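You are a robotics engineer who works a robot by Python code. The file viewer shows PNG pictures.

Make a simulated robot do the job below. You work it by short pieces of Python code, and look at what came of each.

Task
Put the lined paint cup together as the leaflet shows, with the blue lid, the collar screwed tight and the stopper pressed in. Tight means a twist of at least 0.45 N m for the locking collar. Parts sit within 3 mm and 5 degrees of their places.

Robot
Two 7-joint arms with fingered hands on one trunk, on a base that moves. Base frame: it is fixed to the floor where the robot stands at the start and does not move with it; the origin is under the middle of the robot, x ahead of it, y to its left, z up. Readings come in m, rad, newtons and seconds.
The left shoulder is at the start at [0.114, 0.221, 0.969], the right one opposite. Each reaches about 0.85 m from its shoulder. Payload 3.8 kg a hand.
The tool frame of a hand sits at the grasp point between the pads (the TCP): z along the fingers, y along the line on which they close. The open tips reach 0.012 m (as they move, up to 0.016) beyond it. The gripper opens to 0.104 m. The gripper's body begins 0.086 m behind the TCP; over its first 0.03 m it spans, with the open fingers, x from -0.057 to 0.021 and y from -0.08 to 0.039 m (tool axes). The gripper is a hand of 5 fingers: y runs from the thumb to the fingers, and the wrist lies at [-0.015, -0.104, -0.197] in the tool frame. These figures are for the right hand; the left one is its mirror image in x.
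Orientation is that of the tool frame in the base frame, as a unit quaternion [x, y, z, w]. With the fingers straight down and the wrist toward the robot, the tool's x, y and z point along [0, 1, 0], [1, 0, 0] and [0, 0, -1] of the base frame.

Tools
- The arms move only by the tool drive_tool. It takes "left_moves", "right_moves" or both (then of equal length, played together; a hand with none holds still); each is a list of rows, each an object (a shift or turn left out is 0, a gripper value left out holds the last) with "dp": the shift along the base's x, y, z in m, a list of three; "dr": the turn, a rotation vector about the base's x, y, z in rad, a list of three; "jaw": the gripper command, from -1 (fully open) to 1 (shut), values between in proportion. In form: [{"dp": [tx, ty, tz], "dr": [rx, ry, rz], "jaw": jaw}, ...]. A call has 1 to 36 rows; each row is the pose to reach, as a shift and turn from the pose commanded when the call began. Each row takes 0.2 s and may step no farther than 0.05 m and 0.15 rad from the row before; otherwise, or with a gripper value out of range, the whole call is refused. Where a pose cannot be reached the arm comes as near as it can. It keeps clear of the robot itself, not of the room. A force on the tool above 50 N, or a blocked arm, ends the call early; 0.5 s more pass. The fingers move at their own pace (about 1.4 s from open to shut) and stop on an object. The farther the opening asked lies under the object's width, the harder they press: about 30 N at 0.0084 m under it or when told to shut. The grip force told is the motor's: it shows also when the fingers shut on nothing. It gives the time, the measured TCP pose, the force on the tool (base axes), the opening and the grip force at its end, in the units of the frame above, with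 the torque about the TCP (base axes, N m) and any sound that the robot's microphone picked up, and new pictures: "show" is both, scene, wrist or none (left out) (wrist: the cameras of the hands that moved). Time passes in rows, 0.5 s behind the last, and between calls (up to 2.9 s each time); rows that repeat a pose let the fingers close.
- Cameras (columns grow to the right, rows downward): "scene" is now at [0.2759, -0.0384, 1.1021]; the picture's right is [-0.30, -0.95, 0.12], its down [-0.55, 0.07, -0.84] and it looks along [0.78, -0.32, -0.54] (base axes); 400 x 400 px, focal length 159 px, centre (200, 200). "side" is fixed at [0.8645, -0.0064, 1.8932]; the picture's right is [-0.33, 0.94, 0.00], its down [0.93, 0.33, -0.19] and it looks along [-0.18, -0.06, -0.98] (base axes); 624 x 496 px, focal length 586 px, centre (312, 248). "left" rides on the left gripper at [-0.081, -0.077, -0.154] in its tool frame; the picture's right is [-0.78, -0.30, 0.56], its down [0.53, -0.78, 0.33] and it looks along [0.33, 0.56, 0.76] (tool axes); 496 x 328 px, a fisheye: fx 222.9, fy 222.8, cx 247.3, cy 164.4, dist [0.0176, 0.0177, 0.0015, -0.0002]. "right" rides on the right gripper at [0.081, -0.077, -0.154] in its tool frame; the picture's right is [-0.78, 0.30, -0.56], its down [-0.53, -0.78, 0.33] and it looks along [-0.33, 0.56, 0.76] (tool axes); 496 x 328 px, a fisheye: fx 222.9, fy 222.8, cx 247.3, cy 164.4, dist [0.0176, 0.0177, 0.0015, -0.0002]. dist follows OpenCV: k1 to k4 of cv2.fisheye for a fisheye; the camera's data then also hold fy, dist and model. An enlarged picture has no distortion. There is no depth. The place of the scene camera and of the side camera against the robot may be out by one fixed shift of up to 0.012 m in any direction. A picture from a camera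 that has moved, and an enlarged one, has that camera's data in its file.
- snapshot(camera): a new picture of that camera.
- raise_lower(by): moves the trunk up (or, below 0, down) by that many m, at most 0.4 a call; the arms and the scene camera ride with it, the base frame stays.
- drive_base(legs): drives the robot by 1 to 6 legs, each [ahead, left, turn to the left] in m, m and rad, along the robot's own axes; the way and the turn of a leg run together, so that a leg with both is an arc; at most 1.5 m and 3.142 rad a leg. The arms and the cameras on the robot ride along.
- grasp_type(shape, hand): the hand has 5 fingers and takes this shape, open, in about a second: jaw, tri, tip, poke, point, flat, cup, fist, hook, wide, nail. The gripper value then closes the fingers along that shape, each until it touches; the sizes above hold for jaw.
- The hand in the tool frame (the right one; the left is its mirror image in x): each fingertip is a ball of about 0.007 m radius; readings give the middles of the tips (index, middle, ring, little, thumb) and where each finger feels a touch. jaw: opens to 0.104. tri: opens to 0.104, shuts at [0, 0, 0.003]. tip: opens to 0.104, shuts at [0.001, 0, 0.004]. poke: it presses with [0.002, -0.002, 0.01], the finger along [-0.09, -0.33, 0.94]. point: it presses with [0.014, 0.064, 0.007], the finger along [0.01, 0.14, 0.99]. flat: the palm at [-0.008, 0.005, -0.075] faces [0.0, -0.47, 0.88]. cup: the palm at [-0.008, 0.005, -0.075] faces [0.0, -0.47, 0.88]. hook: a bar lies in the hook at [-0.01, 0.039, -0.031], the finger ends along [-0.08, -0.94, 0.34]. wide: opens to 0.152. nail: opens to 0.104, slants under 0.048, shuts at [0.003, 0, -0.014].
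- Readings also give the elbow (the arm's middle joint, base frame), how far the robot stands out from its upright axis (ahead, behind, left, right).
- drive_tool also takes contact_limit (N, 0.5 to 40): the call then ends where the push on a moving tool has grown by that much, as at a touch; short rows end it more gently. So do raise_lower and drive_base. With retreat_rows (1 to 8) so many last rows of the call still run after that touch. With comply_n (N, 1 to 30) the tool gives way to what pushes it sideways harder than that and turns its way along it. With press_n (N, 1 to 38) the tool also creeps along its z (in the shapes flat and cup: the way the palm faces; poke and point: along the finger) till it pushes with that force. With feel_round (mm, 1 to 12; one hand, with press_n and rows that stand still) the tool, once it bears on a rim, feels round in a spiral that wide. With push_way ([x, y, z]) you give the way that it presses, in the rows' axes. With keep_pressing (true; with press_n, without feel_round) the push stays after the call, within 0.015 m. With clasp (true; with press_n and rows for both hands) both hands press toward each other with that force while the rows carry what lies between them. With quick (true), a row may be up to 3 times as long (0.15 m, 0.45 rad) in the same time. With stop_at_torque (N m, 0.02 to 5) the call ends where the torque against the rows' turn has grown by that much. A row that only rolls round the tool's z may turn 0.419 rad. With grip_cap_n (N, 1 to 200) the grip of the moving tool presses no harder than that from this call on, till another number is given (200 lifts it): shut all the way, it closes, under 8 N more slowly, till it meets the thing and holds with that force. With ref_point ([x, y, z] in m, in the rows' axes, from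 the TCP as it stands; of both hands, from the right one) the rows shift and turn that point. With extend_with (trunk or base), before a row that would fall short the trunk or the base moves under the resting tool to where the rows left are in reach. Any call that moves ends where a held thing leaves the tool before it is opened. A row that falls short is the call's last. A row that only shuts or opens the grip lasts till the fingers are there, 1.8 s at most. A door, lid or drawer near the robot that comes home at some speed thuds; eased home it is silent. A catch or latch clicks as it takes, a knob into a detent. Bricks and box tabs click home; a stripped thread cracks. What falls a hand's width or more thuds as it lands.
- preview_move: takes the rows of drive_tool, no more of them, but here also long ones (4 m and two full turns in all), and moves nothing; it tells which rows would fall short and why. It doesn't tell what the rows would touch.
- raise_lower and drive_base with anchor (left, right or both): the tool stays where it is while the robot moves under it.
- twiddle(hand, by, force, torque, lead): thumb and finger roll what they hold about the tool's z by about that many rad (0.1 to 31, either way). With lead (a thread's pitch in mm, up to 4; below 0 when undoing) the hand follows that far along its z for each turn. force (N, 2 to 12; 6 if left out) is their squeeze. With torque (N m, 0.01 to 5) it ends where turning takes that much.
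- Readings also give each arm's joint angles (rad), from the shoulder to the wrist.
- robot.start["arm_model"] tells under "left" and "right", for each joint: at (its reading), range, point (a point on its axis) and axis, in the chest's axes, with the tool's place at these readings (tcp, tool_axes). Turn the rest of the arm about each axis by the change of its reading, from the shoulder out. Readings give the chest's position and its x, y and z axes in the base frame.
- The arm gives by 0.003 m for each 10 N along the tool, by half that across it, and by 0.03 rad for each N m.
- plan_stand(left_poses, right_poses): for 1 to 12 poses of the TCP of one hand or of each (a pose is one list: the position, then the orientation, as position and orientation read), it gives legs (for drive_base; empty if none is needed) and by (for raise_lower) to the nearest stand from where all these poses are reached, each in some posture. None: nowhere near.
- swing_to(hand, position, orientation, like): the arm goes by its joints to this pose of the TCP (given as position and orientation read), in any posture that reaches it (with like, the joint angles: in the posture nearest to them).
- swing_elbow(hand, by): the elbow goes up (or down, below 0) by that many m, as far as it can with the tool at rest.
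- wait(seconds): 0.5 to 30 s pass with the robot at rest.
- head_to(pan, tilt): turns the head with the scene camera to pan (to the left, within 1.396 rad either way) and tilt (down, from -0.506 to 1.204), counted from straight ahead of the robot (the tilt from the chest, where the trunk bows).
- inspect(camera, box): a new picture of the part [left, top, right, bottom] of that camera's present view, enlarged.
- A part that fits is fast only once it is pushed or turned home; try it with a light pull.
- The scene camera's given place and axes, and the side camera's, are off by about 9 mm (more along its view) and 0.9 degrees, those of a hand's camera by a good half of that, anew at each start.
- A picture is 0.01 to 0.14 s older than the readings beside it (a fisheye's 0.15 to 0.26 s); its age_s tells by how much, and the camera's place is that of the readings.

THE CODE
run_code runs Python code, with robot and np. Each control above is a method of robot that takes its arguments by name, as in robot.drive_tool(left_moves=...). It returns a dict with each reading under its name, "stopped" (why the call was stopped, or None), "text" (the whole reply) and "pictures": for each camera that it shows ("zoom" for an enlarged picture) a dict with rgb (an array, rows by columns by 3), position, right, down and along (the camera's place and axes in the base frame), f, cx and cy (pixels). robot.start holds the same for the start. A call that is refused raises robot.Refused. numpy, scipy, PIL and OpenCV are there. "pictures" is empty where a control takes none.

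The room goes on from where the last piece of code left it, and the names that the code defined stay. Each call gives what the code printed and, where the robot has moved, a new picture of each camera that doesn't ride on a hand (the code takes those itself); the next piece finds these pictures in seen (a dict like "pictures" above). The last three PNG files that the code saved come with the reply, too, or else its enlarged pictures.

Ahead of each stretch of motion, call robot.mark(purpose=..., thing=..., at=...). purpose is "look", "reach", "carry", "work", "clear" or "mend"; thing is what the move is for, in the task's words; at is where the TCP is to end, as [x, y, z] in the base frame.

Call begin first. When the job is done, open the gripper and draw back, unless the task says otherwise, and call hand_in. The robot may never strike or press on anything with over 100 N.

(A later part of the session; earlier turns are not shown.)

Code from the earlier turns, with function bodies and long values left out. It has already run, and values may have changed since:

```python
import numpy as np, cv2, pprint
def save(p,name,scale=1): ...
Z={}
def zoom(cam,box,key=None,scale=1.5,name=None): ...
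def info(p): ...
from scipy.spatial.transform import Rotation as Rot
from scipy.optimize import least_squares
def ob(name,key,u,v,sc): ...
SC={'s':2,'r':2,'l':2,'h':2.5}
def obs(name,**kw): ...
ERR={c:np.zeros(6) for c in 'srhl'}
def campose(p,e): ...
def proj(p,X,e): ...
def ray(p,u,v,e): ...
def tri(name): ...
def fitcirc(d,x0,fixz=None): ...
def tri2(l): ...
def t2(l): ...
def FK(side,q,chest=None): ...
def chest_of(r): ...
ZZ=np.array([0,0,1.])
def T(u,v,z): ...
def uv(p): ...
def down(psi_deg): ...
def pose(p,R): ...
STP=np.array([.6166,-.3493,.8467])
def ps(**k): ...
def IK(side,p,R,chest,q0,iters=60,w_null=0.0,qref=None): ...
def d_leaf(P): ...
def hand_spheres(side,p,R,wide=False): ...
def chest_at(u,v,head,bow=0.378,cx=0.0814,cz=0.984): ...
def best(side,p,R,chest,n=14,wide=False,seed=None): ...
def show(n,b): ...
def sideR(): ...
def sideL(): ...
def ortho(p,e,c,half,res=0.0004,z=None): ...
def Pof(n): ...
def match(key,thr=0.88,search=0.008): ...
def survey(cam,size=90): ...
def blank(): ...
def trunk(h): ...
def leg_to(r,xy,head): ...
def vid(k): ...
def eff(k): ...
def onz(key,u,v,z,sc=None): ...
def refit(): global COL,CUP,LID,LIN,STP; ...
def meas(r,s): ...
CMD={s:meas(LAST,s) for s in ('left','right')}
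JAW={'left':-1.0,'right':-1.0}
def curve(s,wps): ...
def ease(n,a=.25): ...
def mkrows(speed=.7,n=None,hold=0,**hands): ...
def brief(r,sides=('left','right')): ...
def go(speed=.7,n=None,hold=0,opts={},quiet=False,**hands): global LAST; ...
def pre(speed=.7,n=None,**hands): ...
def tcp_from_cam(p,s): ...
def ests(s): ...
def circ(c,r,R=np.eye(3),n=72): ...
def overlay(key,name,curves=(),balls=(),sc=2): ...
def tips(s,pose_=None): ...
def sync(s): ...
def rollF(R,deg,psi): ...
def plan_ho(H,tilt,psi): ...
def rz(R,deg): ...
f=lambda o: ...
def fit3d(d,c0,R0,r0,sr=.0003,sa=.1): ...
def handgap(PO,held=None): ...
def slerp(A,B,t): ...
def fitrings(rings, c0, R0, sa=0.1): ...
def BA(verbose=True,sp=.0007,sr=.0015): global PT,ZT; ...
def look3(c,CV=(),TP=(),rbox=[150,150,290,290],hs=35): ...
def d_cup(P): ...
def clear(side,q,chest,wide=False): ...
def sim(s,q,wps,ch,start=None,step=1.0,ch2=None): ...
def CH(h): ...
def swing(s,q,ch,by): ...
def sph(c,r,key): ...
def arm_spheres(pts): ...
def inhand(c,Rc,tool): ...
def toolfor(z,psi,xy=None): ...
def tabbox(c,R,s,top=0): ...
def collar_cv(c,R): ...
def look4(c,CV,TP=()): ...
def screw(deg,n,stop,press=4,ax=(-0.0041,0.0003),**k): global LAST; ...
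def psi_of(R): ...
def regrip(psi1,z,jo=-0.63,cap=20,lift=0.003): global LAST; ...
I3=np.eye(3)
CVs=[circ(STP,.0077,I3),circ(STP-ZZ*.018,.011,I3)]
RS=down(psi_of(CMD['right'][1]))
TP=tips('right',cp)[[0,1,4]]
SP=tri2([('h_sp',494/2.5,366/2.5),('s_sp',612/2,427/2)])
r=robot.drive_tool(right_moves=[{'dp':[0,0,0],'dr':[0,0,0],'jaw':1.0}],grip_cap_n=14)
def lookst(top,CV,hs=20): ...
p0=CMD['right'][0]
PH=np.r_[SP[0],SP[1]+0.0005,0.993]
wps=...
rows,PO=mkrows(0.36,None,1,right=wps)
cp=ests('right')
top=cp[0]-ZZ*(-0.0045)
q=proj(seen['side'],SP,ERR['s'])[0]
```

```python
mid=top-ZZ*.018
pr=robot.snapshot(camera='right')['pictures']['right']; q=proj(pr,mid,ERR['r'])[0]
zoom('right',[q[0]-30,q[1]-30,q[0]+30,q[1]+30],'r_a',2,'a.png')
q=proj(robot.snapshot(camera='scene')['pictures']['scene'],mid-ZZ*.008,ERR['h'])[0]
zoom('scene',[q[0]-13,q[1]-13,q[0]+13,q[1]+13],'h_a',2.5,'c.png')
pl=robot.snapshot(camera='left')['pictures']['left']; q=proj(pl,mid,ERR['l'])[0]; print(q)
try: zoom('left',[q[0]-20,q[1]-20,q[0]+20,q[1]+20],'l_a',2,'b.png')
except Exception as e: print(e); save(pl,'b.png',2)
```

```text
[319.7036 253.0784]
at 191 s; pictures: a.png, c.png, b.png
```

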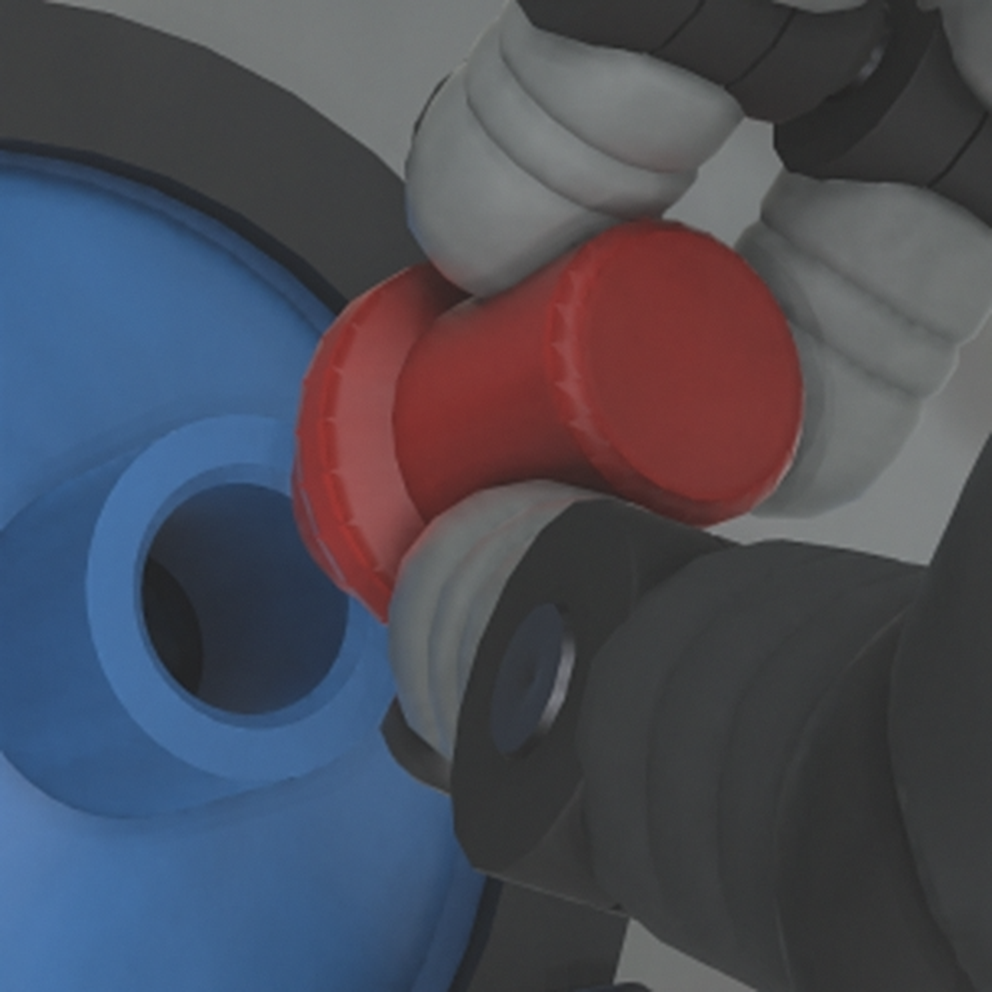

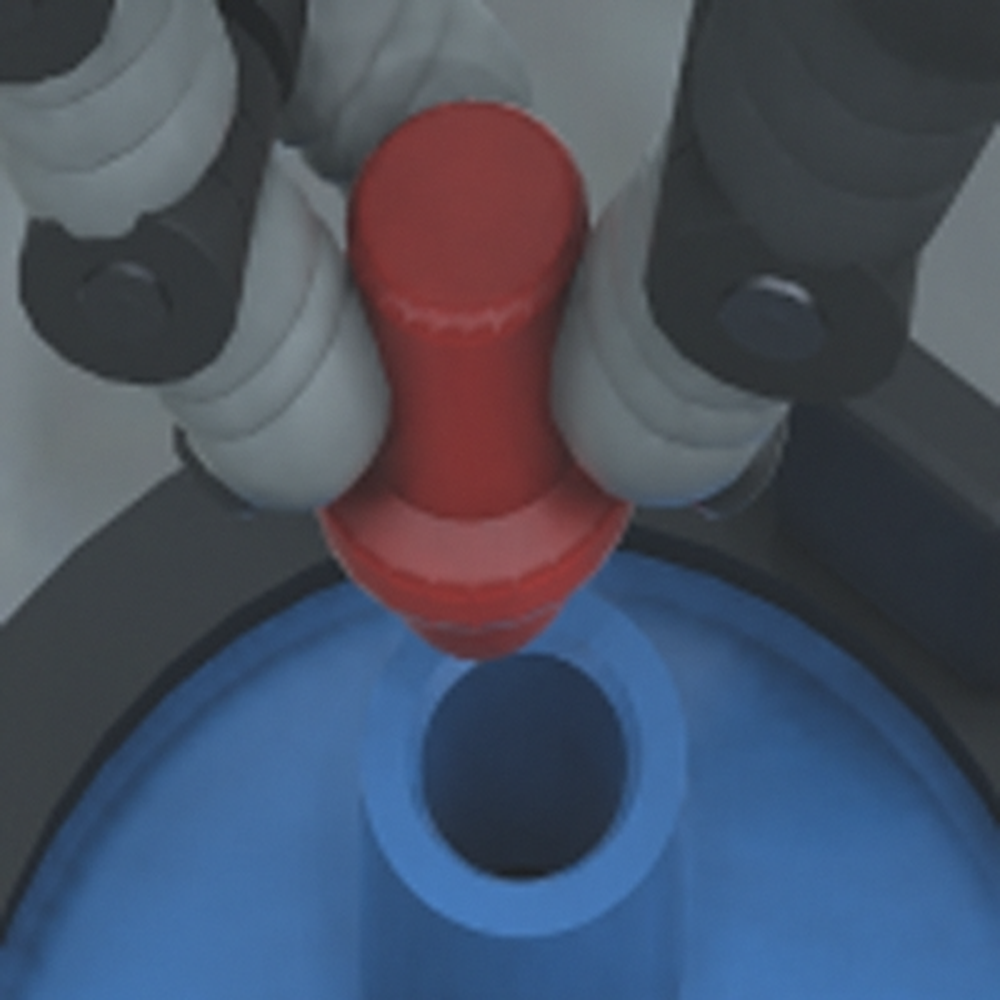

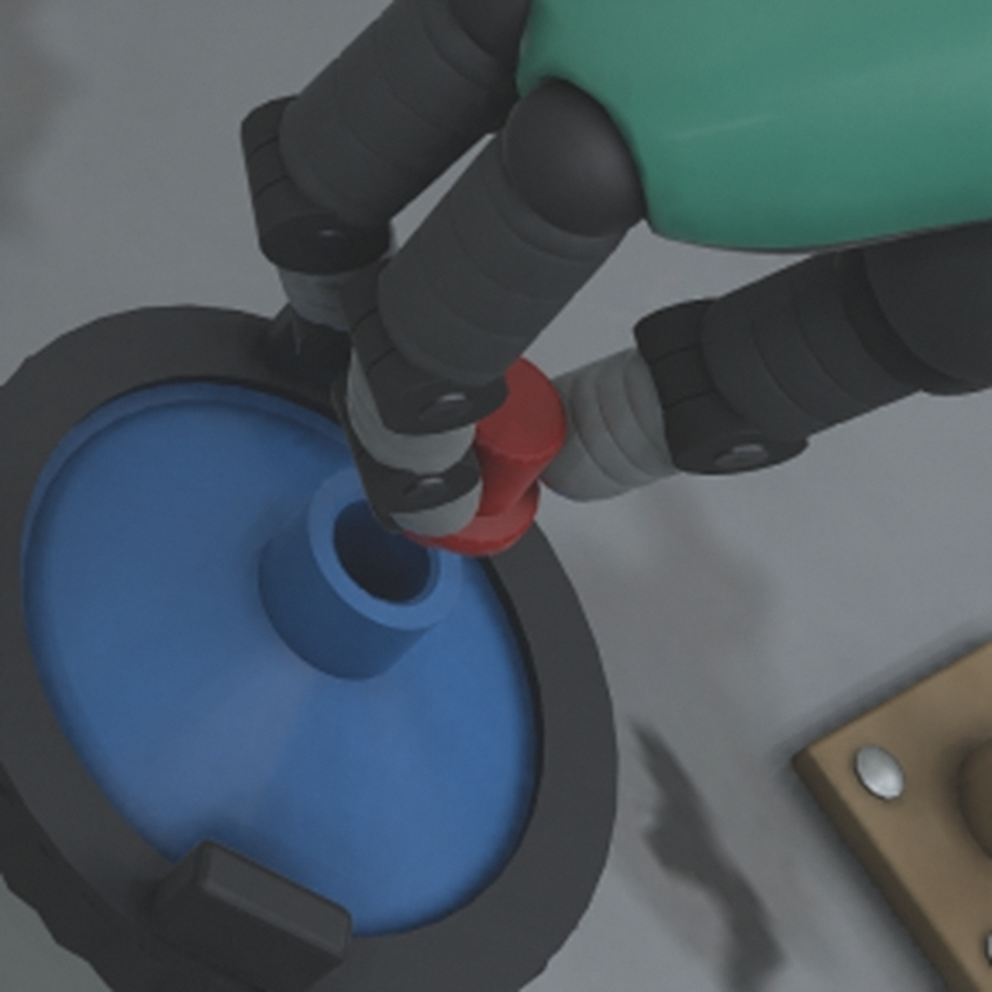

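```python
spout={'r_a':[(88,590),(110,490),(160,433),(235,415),(120,700),(170,753),(255,780)],
'h_a':[(360,760),(688,750),(670,840),(600,912),(520,937),(440,912),(380,845),(660,650)],
'l_a':[(308,520),(320,570),(355,612),(400,629),(440,612),(462,570),(325,482)]}
bore={'r_a':[(143,590),(165,520),(240,483),(170,670),(245,715),(320,683),(347,615)],
'h_a':[(422,765),(450,685),(523,655),(600,690),(627,765),(600,845),(523,881),(450,848)],
'l_a':[(334,530),(350,575),(395,601),(425,588),(432,560),(345,503)]}
head={'r_a':[(660,219),(720,243),(770,295),(803,390),(790,460),(750,510),(705,527),(610,235),(550,330),(555,390),(580,445),(630,495)],
'h_a':[(470,101),(400,124),(360,175),(349,225),(540,124),(580,180),(588,225),(470,332),(400,312),(535,308)],
'l_a':[(525,358),(553,385),(566,425),(555,452),(525,462),(490,452)]}
junc={'r_a':[(393,420),(402,370),(430,322),(403,480),(425,520)],'h_a':[(385,487),(420,508),(470,519),(520,510),(560,480)]}
flng={'r_a':[(325,440),(332,375),(355,330),(395,290),(335,495),(360,550),(385,585)],'h_a':[(345,545),(390,575),(440,587),(480,589),(530,582),(580,555),(610,525)]}
flb={'l_a':[(525,535),(490,555),(450,552),(415,540)],'r_a':[(297,430),(307,370),(340,313),(385,622),(350,578),(310,510)],'h_a':[(340,558),(380,598),(440,620),(480,624),(560,603),(605,562)]}
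def ringres(cn,rad,R,d,sh):
    out=[]
    for k,pts in d.items():
        C=proj(Z[k],circ(cn,rad,R,721),eff(k))+sh[k]; sc=SC[k[0]]
        dist=np.linalg.norm(campose(Z[k],eff(k))[0]-cn)
        for u,v in pts:
            q=np.array([u,v])/sc; i=np.argmin(np.linalg.norm(C[:-1]-q,axis=1)); t=C[i+1]-C[i]; t/=np.linalg.norm(t)
            out.append((t[0]*(q-C[i])[1]-t[1]*(q-C[i])[0])/Z[k]['f']*dist/.0002)
    return out
keys=['r_a','h_a','l_a']
def f1(x):
    sh={k:x[2*i:2*i+2] for i,k in enumerate(keys)}
    return np.r_[ringres(SP,x[6],I3,spout,sh),ringres(SP-ZZ*.0008,x[7],I3,bore,sh)]
s1=least_squares(f1,np.r_[np.zeros(6),.011,.007],x_scale=[1]*6+[.0001]*2); print(s1.x,np.round(s1.fun*.2,2))
SH={k:s1.x[2*i:2*i+2] for i,k in enumerate(keys)}
def f2(x):
    R=Rot.from_rotvec(np.r_[x[3:5],0]).as_matrix(); c0=x[:3]; a=R[:,2]
    return np.r_[ringres(c0,x[5],R,head,SH),ringres(c0-a*x[6],x[7],R,junc,SH),ringres(c0-a*x[8],x[9],R,flng,SH),ringres(c0-a*x[10],x[11],R,flb,SH),(x[7]-x[5])/.0002,(x[11]-.011)/.0003,(x[9]-x[11]+.0003)/.0003]
s2=least_squares(f2,np.r_[top,0,0,.0077,.014,.0077,.016,.0105,.018,.011],x_scale=[.001]*3+[.01]*2+[.001]*7); x=s2.x
Rs=Rot.from_rotvec(np.r_[x[3:5],0]).as_matrix()
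print(np.round(x,5),np.round(s2.fun*.2,2)); print('axis',Rs[:,2],np.degrees(np.linalg.norm(x[3:5])),'sd',np.sqrt(np.diag(np.linalg.inv(s2.jac.T@s2.jac))))
print('SP',SP)
```

```text
[ 3.9746 -7.9944  2.9051 -0.3978 -0.2643 -4.9631  0.0109  0.007 ] [-0.13  0.09  0.29 -0.03 -0.02  0.07  0.03  0.16  0.08  0.12 -0.33 -0.11 -0.14  0.02  0.38 -0.06  0.18  0.45  0.18 -0.85  0.27 -0.29 -0.09 -0.04 -0.11 -0.1
  0.1   0.03 -0.09 -0.12  0.15 -0.32 -0.24 -0.11  0.15  0.12  0.09 -0.16 -0.08  0.02  0.13  0.33  0.27]
[ 0.6378 -0.1634  0.9966 -0.0399  0.0613  0.0079  0.0144  0.008   0.0166  0.0109  0.0188  0.0113] [-0.22 -0.49 -0.48 -0.3  -0.26  0.03  0.4  -0.19  0.57  0.66  0.55  0.27  0.38  0.57  0.34  0.2  -0.17 -0.6  -0.42 -0.56 -0.51 -0.72 -0.09  0.11  0.29  0.42
  0.24  0.15  0.45  0.22  0.    0.59  0.52  0.19 -0.2  -0.32 -0.28 -0.49  0.45  0.2  -0.25 -0.73  0.54  0.56  0.58  0.63  0.07 -0.51 -0.58 -0.28 -0.14 -0.07
  0.08  0.23  0.45  1.28  0.36  0.17 -0.21  0.46  0.21  0.44 -0.24 -0.29 -0.58 -0.5  -0.25 -0.48  0.13  0.21 -0.09]
axis [0.0612 0.0399 0.9973] 4.1914091621366385 sd [0.0001 0.0001 0.0001 0.0063 0.0112 0.0001 0.0003 0.0002 0.0003 0.0002 0.0002 0.0002]
SP [ 0.6372 -0.1672  0.9502]
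at 191 s; pictures: none, as the robot has not moved
```

```python
c0=x[:3]; a=Rs[:,2]
for rad,yy in ((.007,632),(.006,660),(.005,660)):
    L=np.linspace(.02,.04,201); yb=[((proj(Z['h_a'],circ(c0-a*l,rad,Rs),eff('h_a'))+SH['h_a'])*2.5)[:,1].max() for l in L]
    print(rad,L[np.argmin(np.abs(np.array(yb)-yy))])
LT=0.030
tip=c0-a*LT; print('tip',tip)
sync('right'); p0,R0=CMD['right']
dR=Rot.from_rotvec(-0.9*np.r_[x[3:5],0]).as_matrix()
tgt=SP+ZZ*.004
p1=tgt+dR@(p0-tip); R1=dR@R0; print(p0,p1)
robot.mark(purpose='carry',thing='stopper',at=[float(v) for v in p1])
go(0.2,n=4,hold=1,right=[(p1,R1)])
cp=ests('right')
c1=tgt+ZZ*LT
def stcv(c1,R=I3): return [circ(c1,.0079,R),circ(c1-R[:,2]*.0144,.008,R),circ(c1-R[:,2]*.0166,.0109,R),circ(SP,.011,I3)]
def look_b(tag,c1,CV=()):
    mid=c1-ZZ*.02
    q=proj(robot.snapshot(camera='right')['pictures']['right'],mid,ERR['r'])[0]; zoom('right',[q[0]-30,q[1]-30,q[0]+30,q[1]+30],'r_'+tag); overlay('r_'+tag,'a.png',CV,[])
    q=proj(robot.snapshot(camera='scene')['pictures']['scene'],mid-ZZ*.004,ERR['h'])[0]; zoom('scene',[q[0]-12,q[1]-12,q[0]+12,q[1]+12],'h_'+tag); overlay('h_'+tag,'c.png',CV,[],2.5)
    q=proj(robot.snapshot(camera='left')['pictures']['left'],mid,ERR['l'])[0]; zoom('left',[q[0]-12,q[1]-12,q[0]+12,q[1]+12],'l_'+tag); overlay('l_'+tag,'b.png',CV,[])
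look_b('b',c1,stcv(c1))
```

```text
0.007 0.0244
0.006 0.028
0.005 0.0292
tip [ 0.636  -0.1646  0.9667]
[ 0.6372 -0.1654  0.9939] [ 0.6368 -0.1689  0.9814]
right err mm [-1.2 -0.7 -0.4] rot [-0.004  0.006 -0.001]
t 191.8 stopped: None
   right_position: [0.6356, -0.1696, 0.981]
   right_orientation: [0.167, 0.986, 0.021, 0.023]
   right_force: [0.4, -0.5, -0.4]
   right_wrist_torque: [0.0, 0.01, 0.0]
   right_gripper_width: 0.0067
   right_grip_force: 10.0
   right_shape: tri
   right_fingertips: [[0.008, 0.0104, 0.004], [-0.0088, 0.0076, 0.0041], [-0.0252, -0.0048, -0.0659], [-0.0369, -0.0056, -0.0717], [0.0007, -0.0122, 0.0026]]
   right_touch: [[0.0043, 0.0083, 0.0044], [-0.0036, 0.0062, 0.0049], -, -, [0.0005, -0.007, 0.0031]]
   right_joint angles: [0.403, 0.866, -0.398, 2.26, 1.047, -1.297, -0.056]
   right_elbow: [0.4689, -0.5528, 1.0527]
   right joints allow a turn about the tool's z of: [1.222, -3.316]
   chest position: [0.1942, -0.1912, 1.2321]
cmd [ 0.6368 -0.1689  0.9814] read [ 0.6356 -0.1696  0.981 ] fk [ 0.6356 -0.17    0.9814] cam [ 0.6368 -0.1694  0.98  ]
rot vs cmd [-0.0038  0.0056 -0.0006] [-0.003   0.004   0.0002] [-0.0047  0.0048  0.001 ]
at 192 s; pictures: scene, side, a.png, c.png, b.png
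```

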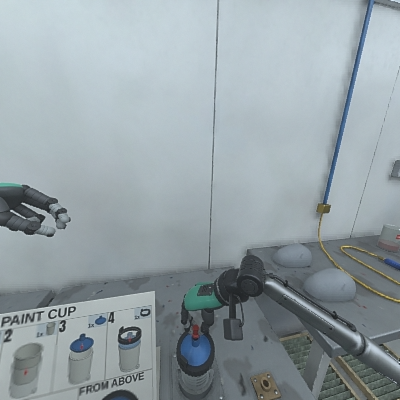

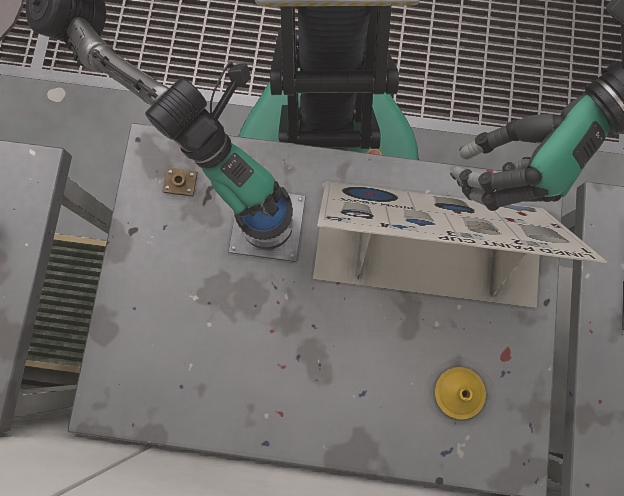

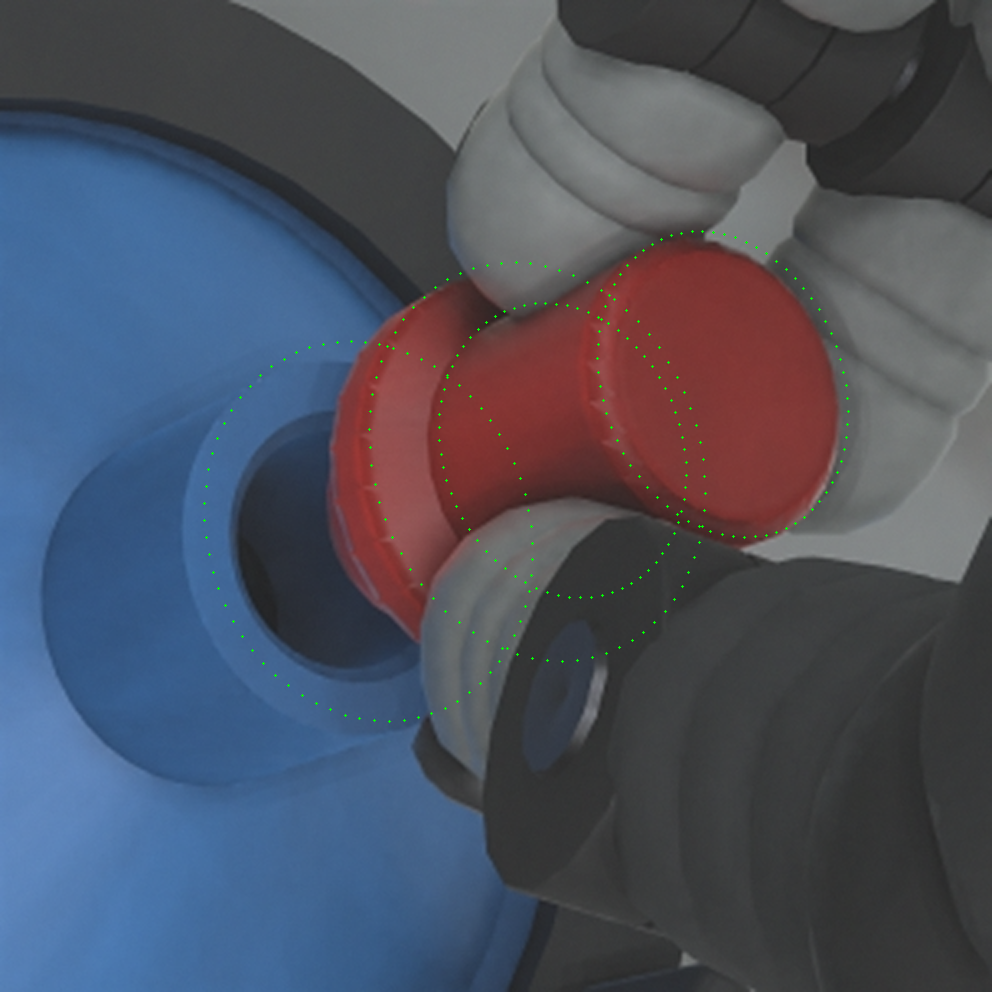

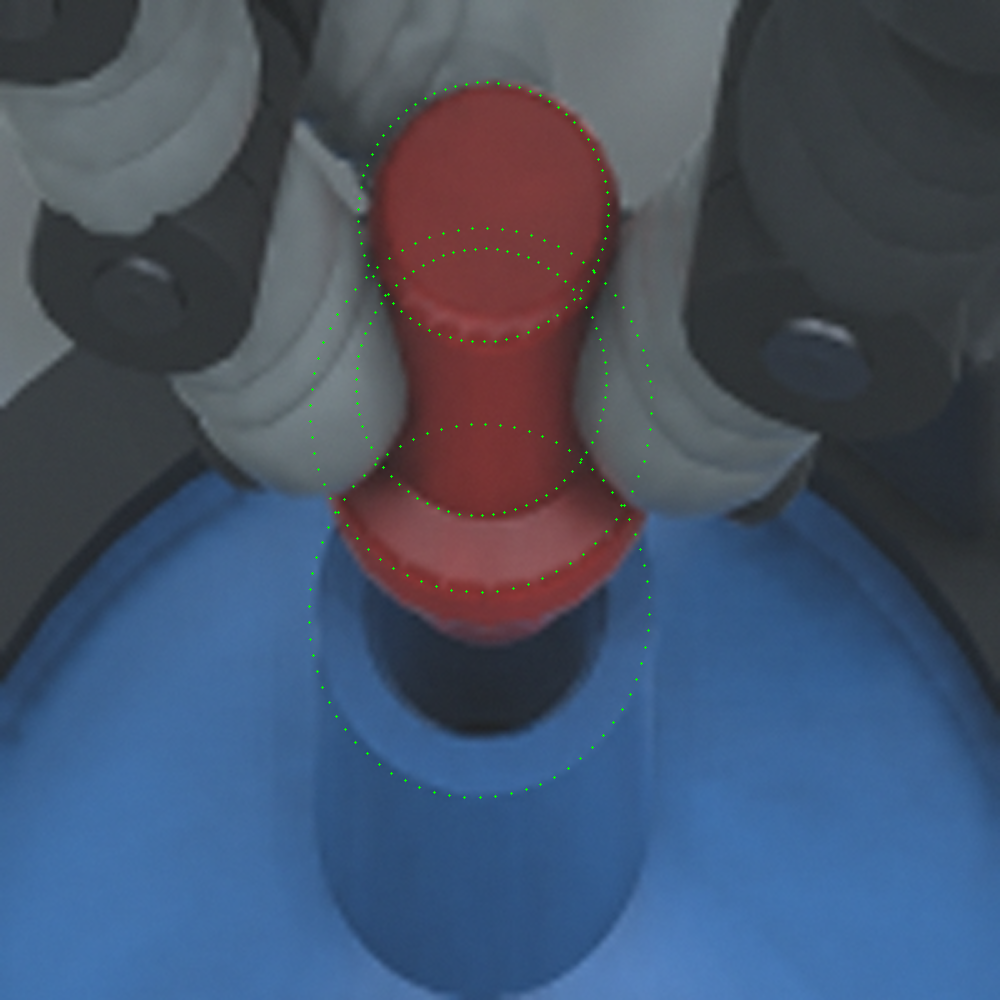

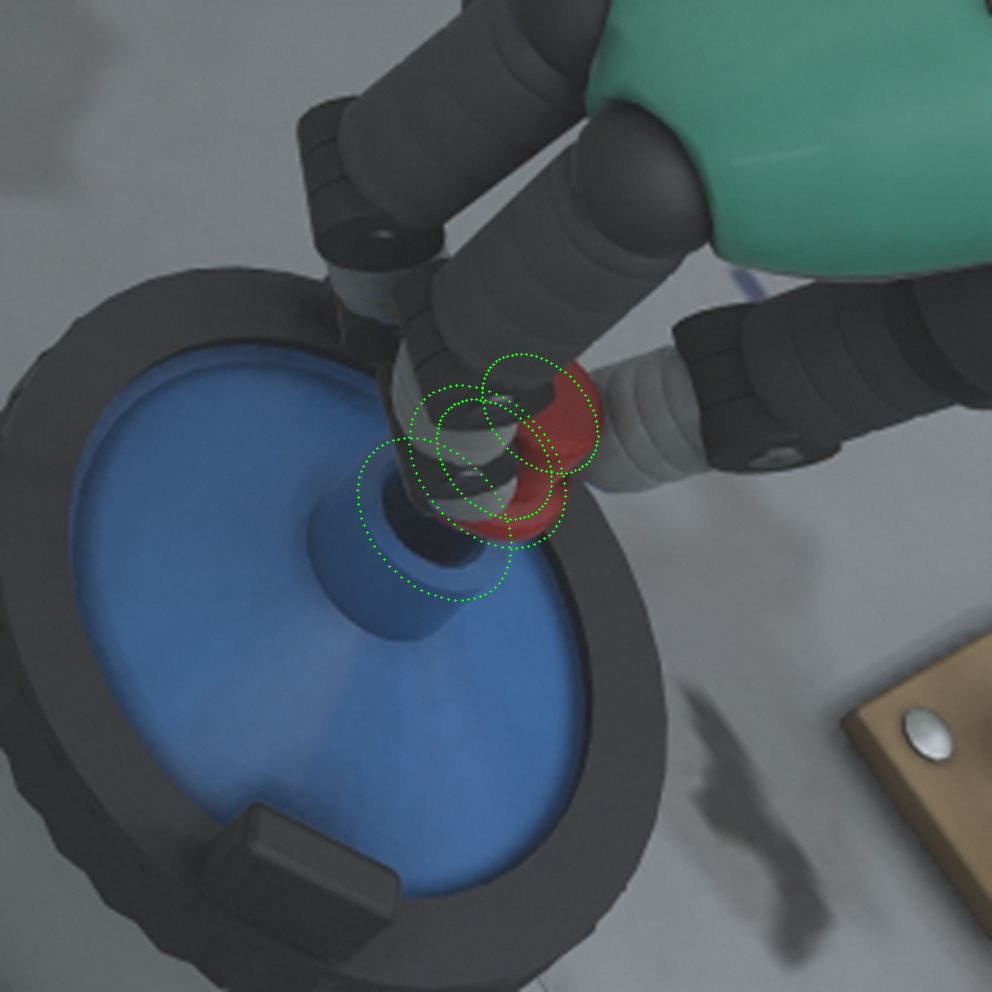

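```python
p0,R0=CMD['right']
robot.mark(purpose='carry',thing='stopper',at=[float(v) for v in p0-ZZ*.015])
rows=[{'dp':[-0.0002,0,-0.002*(i+1)],'dr':[0,0,0],'jaw':1.0} for i in range(9)]
r=robot.drive_tool(right_moves=rows,contact_limit=6,grip_cap_n=18); LAST=r; brief(r,('right',)); ests('right'); sync('right')
c2=SP+ZZ*.0192
look_b('c',c2+ZZ*.004,stcv(c2))
```

```text
t 194.4 stopped: stopped in row 9 (right hand): the force on the tool changed by as much as was asked; the commanded pose now lies on the row's line, as far along as the tool got
   right_position: [0.6367, -0.1695, 0.9673]
   right_orientation: [0.167, 0.985, 0.023, 0.023]
   right_force: [0.0, -0.6, 2.1]
   right_wrist_torque: [-0.02, -0.02, 0.02]
   right_gripper_width: 0.0052
   right_grip_force: 18.2
   right_shape: tri
   right_fingertips: [[0.008, 0.0104, 0.004], [-0.0088, 0.0076, 0.0041], [-0.0252, -0.0048, -0.0659], [-0.0369, -0.0056, -0.0717], [0.0007, -0.0122, 0.0026]]
   right_touch: [[0.005, 0.0079, 0.004], [-0.0059, 0.0047, 0.0061], -, -, [0.0006, -0.0071, 0.0019]]
   right_joint angles: [0.367, 0.869, -0.407, 2.251, 1.023, -1.255, -0.072]
   right_elbow: [0.4652, -0.557, 1.0489]
   right joints allow a turn about the tool's z of: [1.396, -3.316]
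   chest position: [0.194, -0.1913, 1.2321]
   heard: snap
   stopped in row 9 (right hand): the force on the tool changed by as much as was asked; the commanded pose now lies on the row's line, as far along as the tool got
cmd [ 0.6368 -0.1689  0.9814] read [ 0.6367 -0.1695  0.9673] fk [ 0.6355 -0.1697  0.9671] cam [ 0.6363 -0.1684  0.9667]
rot vs cmd [ 0.0002  0.0049 -0.0008] [0.0014 0.0012 0.0004] [0.0002 0.001  0.0001]
at 194 s; pictures: scene, side, a.png, c.png, b.png
```

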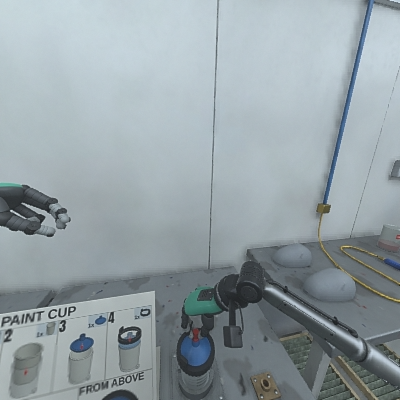

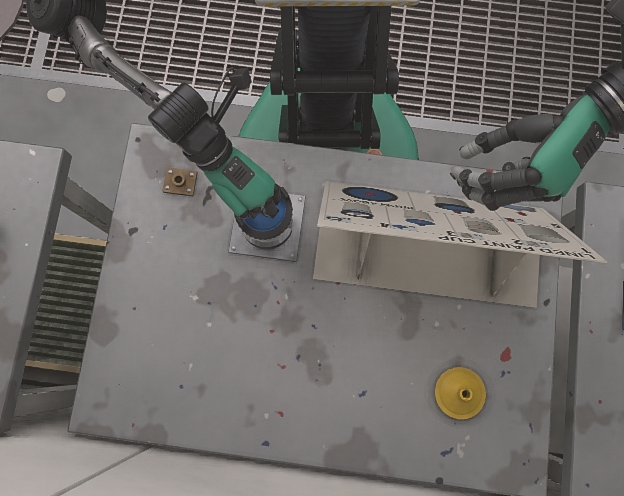

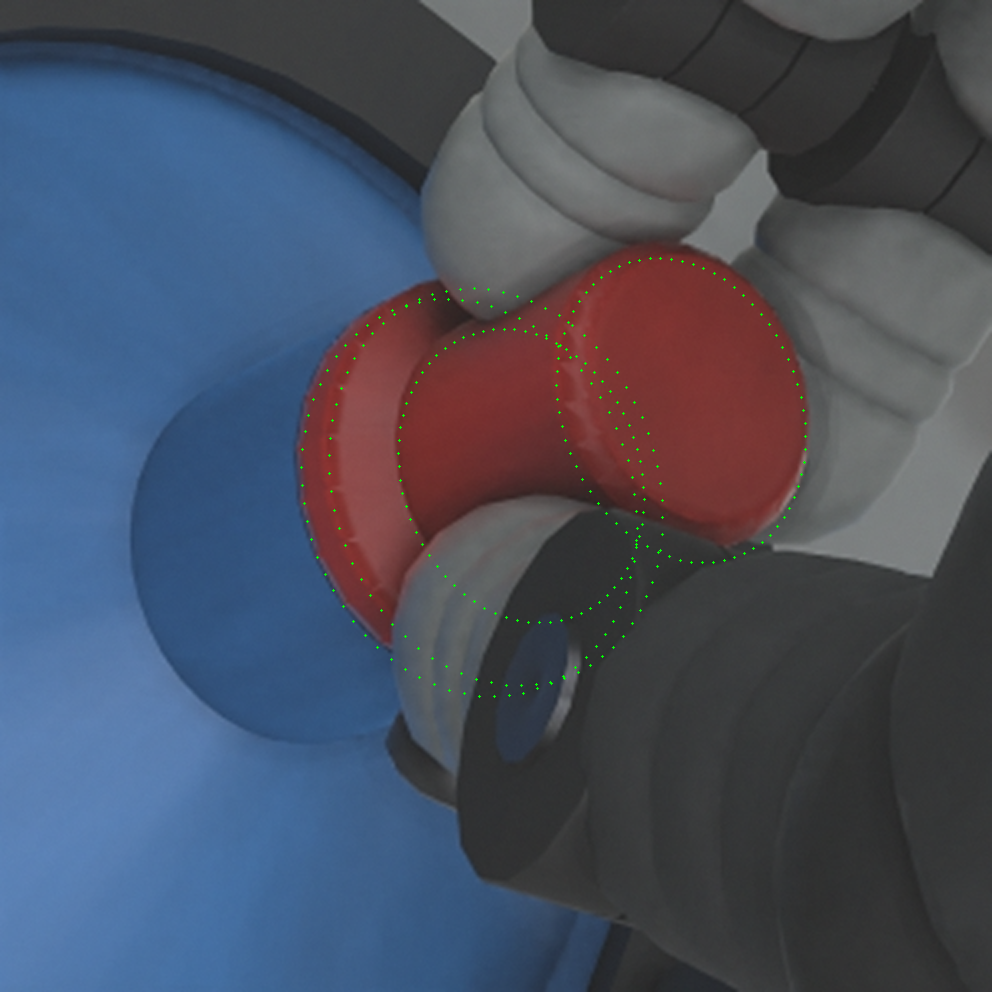

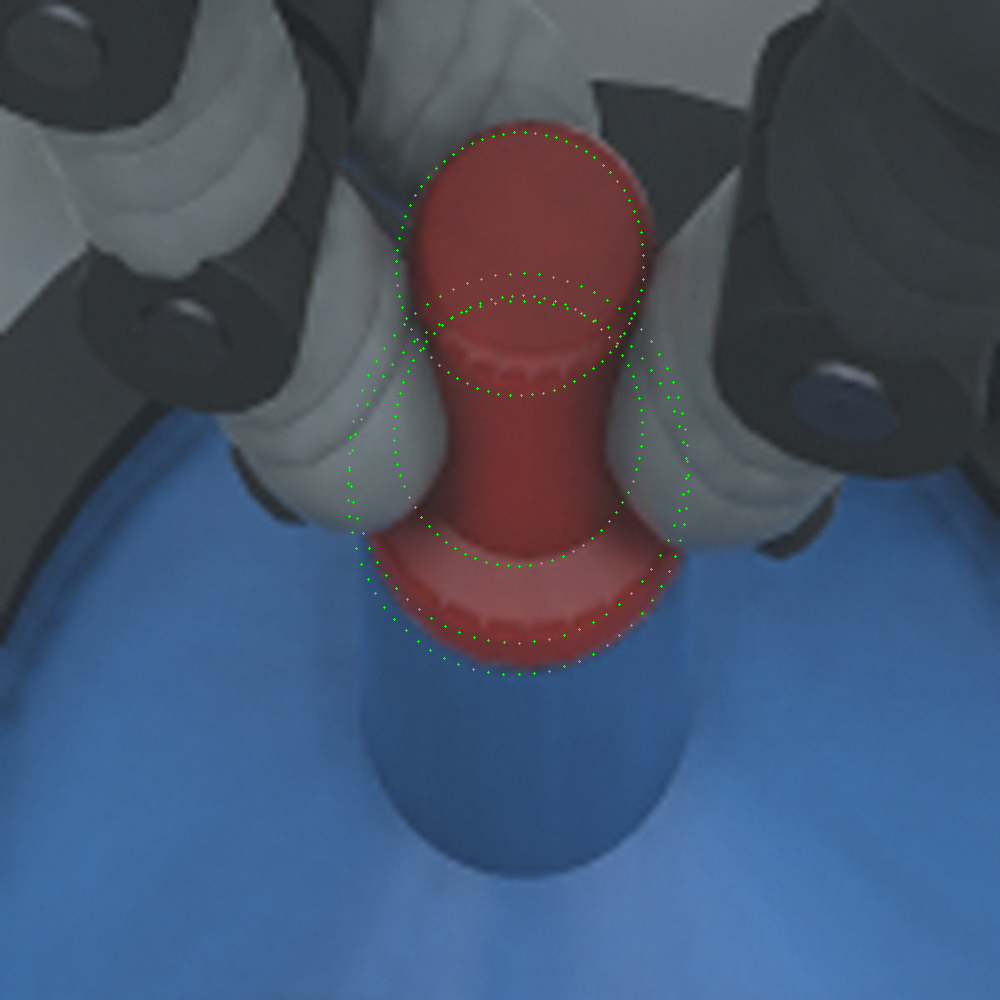

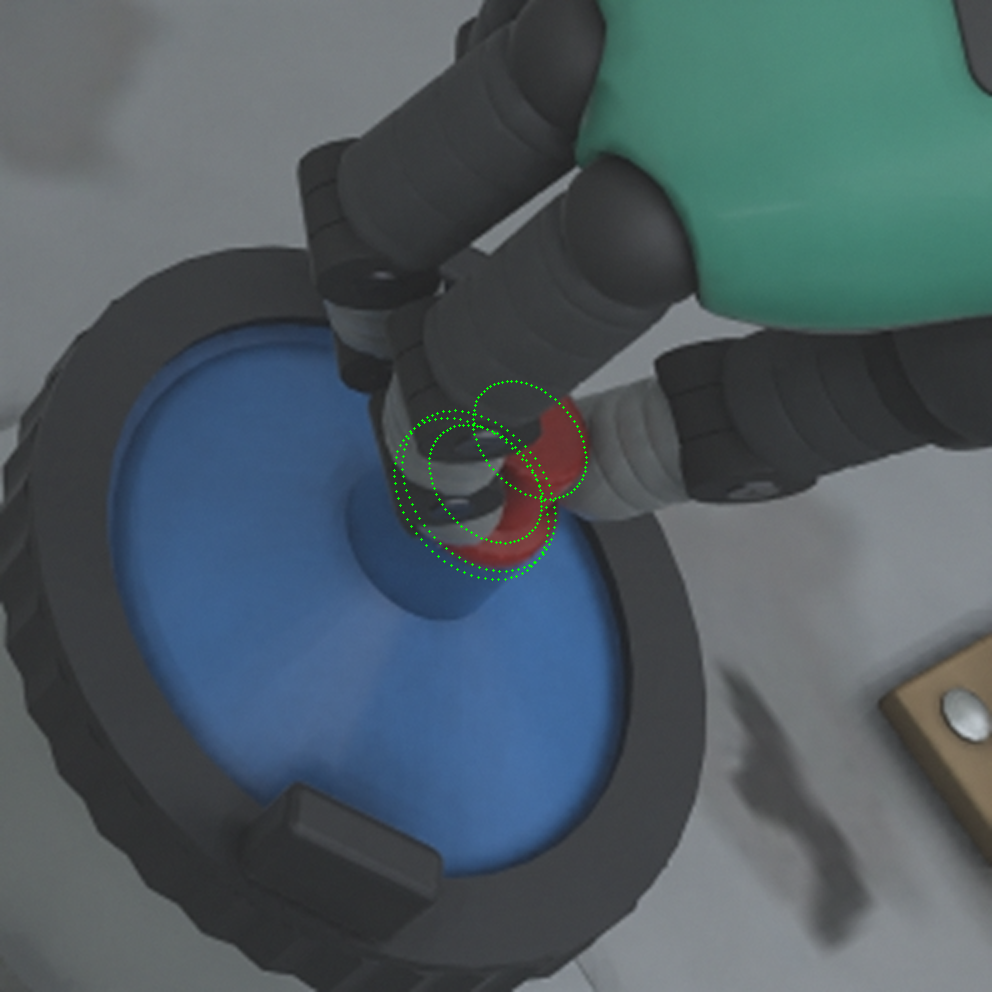

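```python
robot.mark(purpose='work',thing='stopper',at=[float(v) for v in CMD['right'][0]-ZZ*.001])
rows=[{'dp':[0,0,0],'dr':[0,0,0],'jaw':1.0}]*7
r=robot.drive_tool(right_moves=rows,press_n=14,push_way=[0,0,-1]); LAST=r; brief(r,('right',)); ests('right'); sync('right')
look_b('d',c2+ZZ*.004,stcv(c2))
```

```text
t 195.9 stopped: None
   right_position: [0.637, -0.1693, 0.9668]
   right_orientation: [0.166, 0.985, 0.027, 0.028]
   right_force: [0.3, -1.4, 11.5]
   right_mean force: [0.09, -0.88, 11.69]
   right_wrist_torque: [-0.03, -0.04, -0.03]
   right_gripper_width: 0.0059
   right_grip_force: 18.3
   right_shape: tri
   right_fingertips: [[0.008, 0.0099, 0.0041], [-0.0088, 0.0076, 0.0041], [-0.0252, -0.0048, -0.0659], [-0.0369, -0.0056, -0.0717], [0.0007, -0.0122, 0.0026]]
   right_touch: [[0.0048, 0.0074, 0.0043], [-0.0055, 0.0055, 0.0074], -, -, [-0.0004, -0.0072, 0.0036]]
   right_joint angles: [0.36, 0.871, -0.407, 2.251, 1.016, -1.243, -0.075]
   right_elbow: [0.4651, -0.5579, 1.0475]
   right joints allow a turn about the tool's z of: [1.396, -3.316]
   chest position: [0.1934, -0.1915, 1.2314]
cmd [ 0.6361 -0.1691  0.967 ] read [ 0.637  -0.1693  0.9668] fk [ 0.6362 -0.1697  0.9653] cam [ 0.6368 -0.1678  0.9657]
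rot vs cmd [ 0.0057 -0.0087  0.0012] [ 0.0045 -0.0087 -0.0004] [ 0.0037 -0.0104  0.003 ]
at 196 s; pictures: scene, side, a.png, c.png, b.png
```

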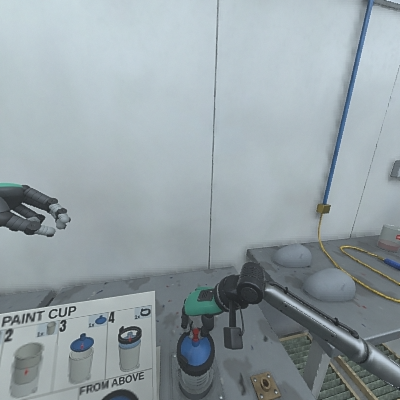

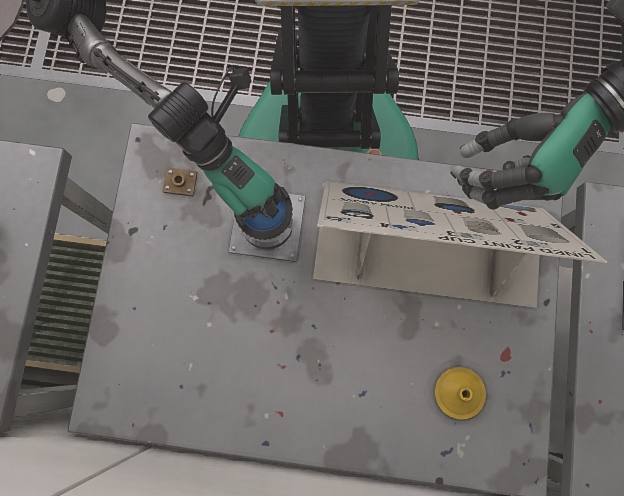

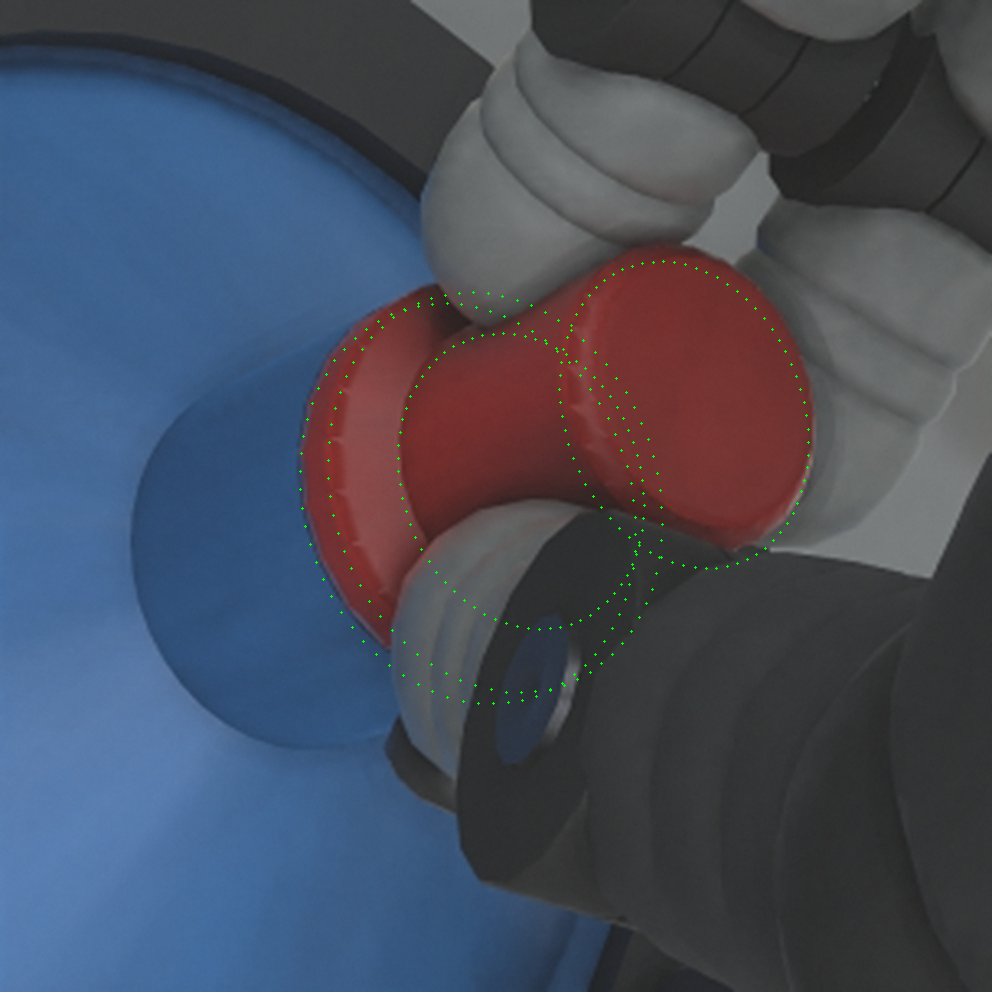

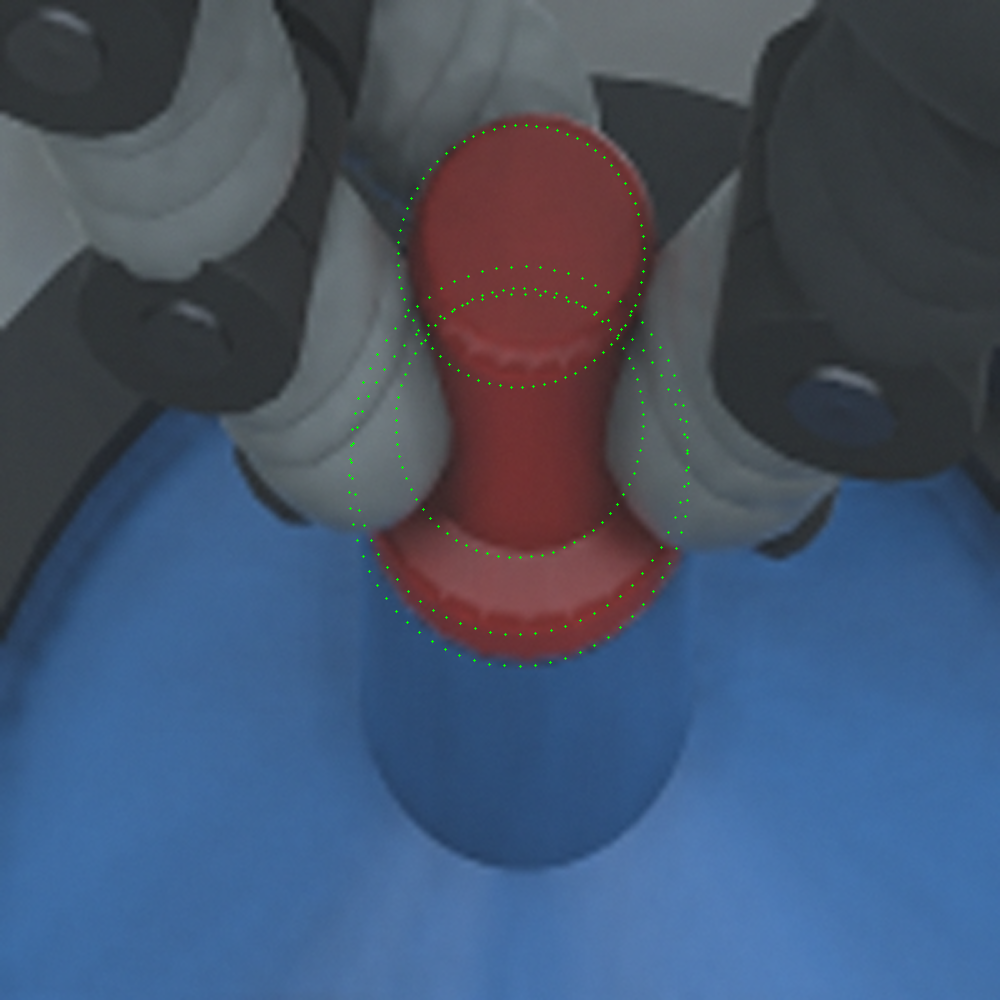

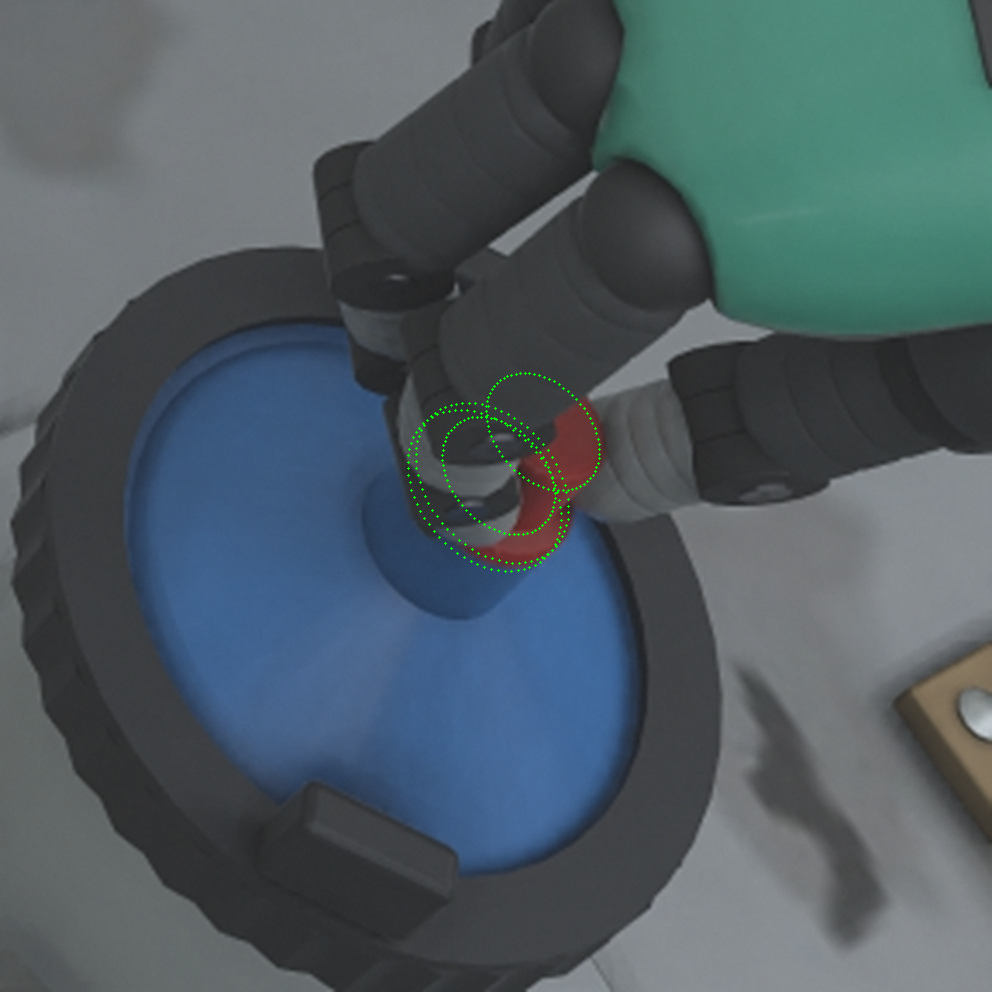

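```python
robot.mark(purpose='work',thing='stopper',at=[float(v) for v in CMD['right'][0]+ZZ*.003])
rows=[{'dp':[0,0,z],'dr':[0,0,0],'jaw':1.0} for z in (.0015,.003,.0045,.0055,.0055,.0055,.0055)]
r=robot.drive_tool(right_moves=rows); LAST=r; brief(r,('right',)); ests('right'); sync('right')
look_b('e',c2+ZZ*.004,stcv(c2))
```

```text
t 197.5 stopped: None
   right_position: [0.637, -0.1694, 0.9671]
   right_orientation: [0.166, 0.986, 0.025, 0.026]
   right_force: [0.0, -1.4, 3.9]
   right_mean force: [-0.35, -0.16, 5.02]
   right_wrist_torque: [0.0, -0.04, -0.02]
   right_gripper_width: 0.0055
   right_grip_force: 17.8
   right_shape: tri
   right_fingertips: [[0.008, 0.0099, 0.0041], [-0.0088, 0.0076, 0.0041], [-0.0252, -0.0048, -0.0659], [-0.0369, -0.0056, -0.0717], [0.0007, -0.0122, 0.0026]]
   right_touch: [[0.0051, 0.0085, 0.0037], [-0.0052, 0.0054, 0.0061], -, -, [0.0007, -0.0078, 0.0033]]
   right_joint angles: [0.365, 0.869, -0.408, 2.251, 1.019, -1.251, -0.072]
   right_elbow: [0.4663, -0.557, 1.0499]
   right joints allow a turn about the tool's z of: [1.396, -3.316]
   chest position: [0.1937, -0.191, 1.2319]
cmd [ 0.6367 -0.1688  0.9658] read [ 0.637  -0.1694  0.9671] fk [ 0.6356 -0.1692  0.9664] cam [ 0.6373 -0.1693  0.9663]
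rot vs cmd [-0.0022  0.0052  0.0003] [-0.0027  0.0054 -0.0017] [-0.005   0.0067  0.0023]
at 198 s; pictures: scene, side, a.png, c.png, b.png
```

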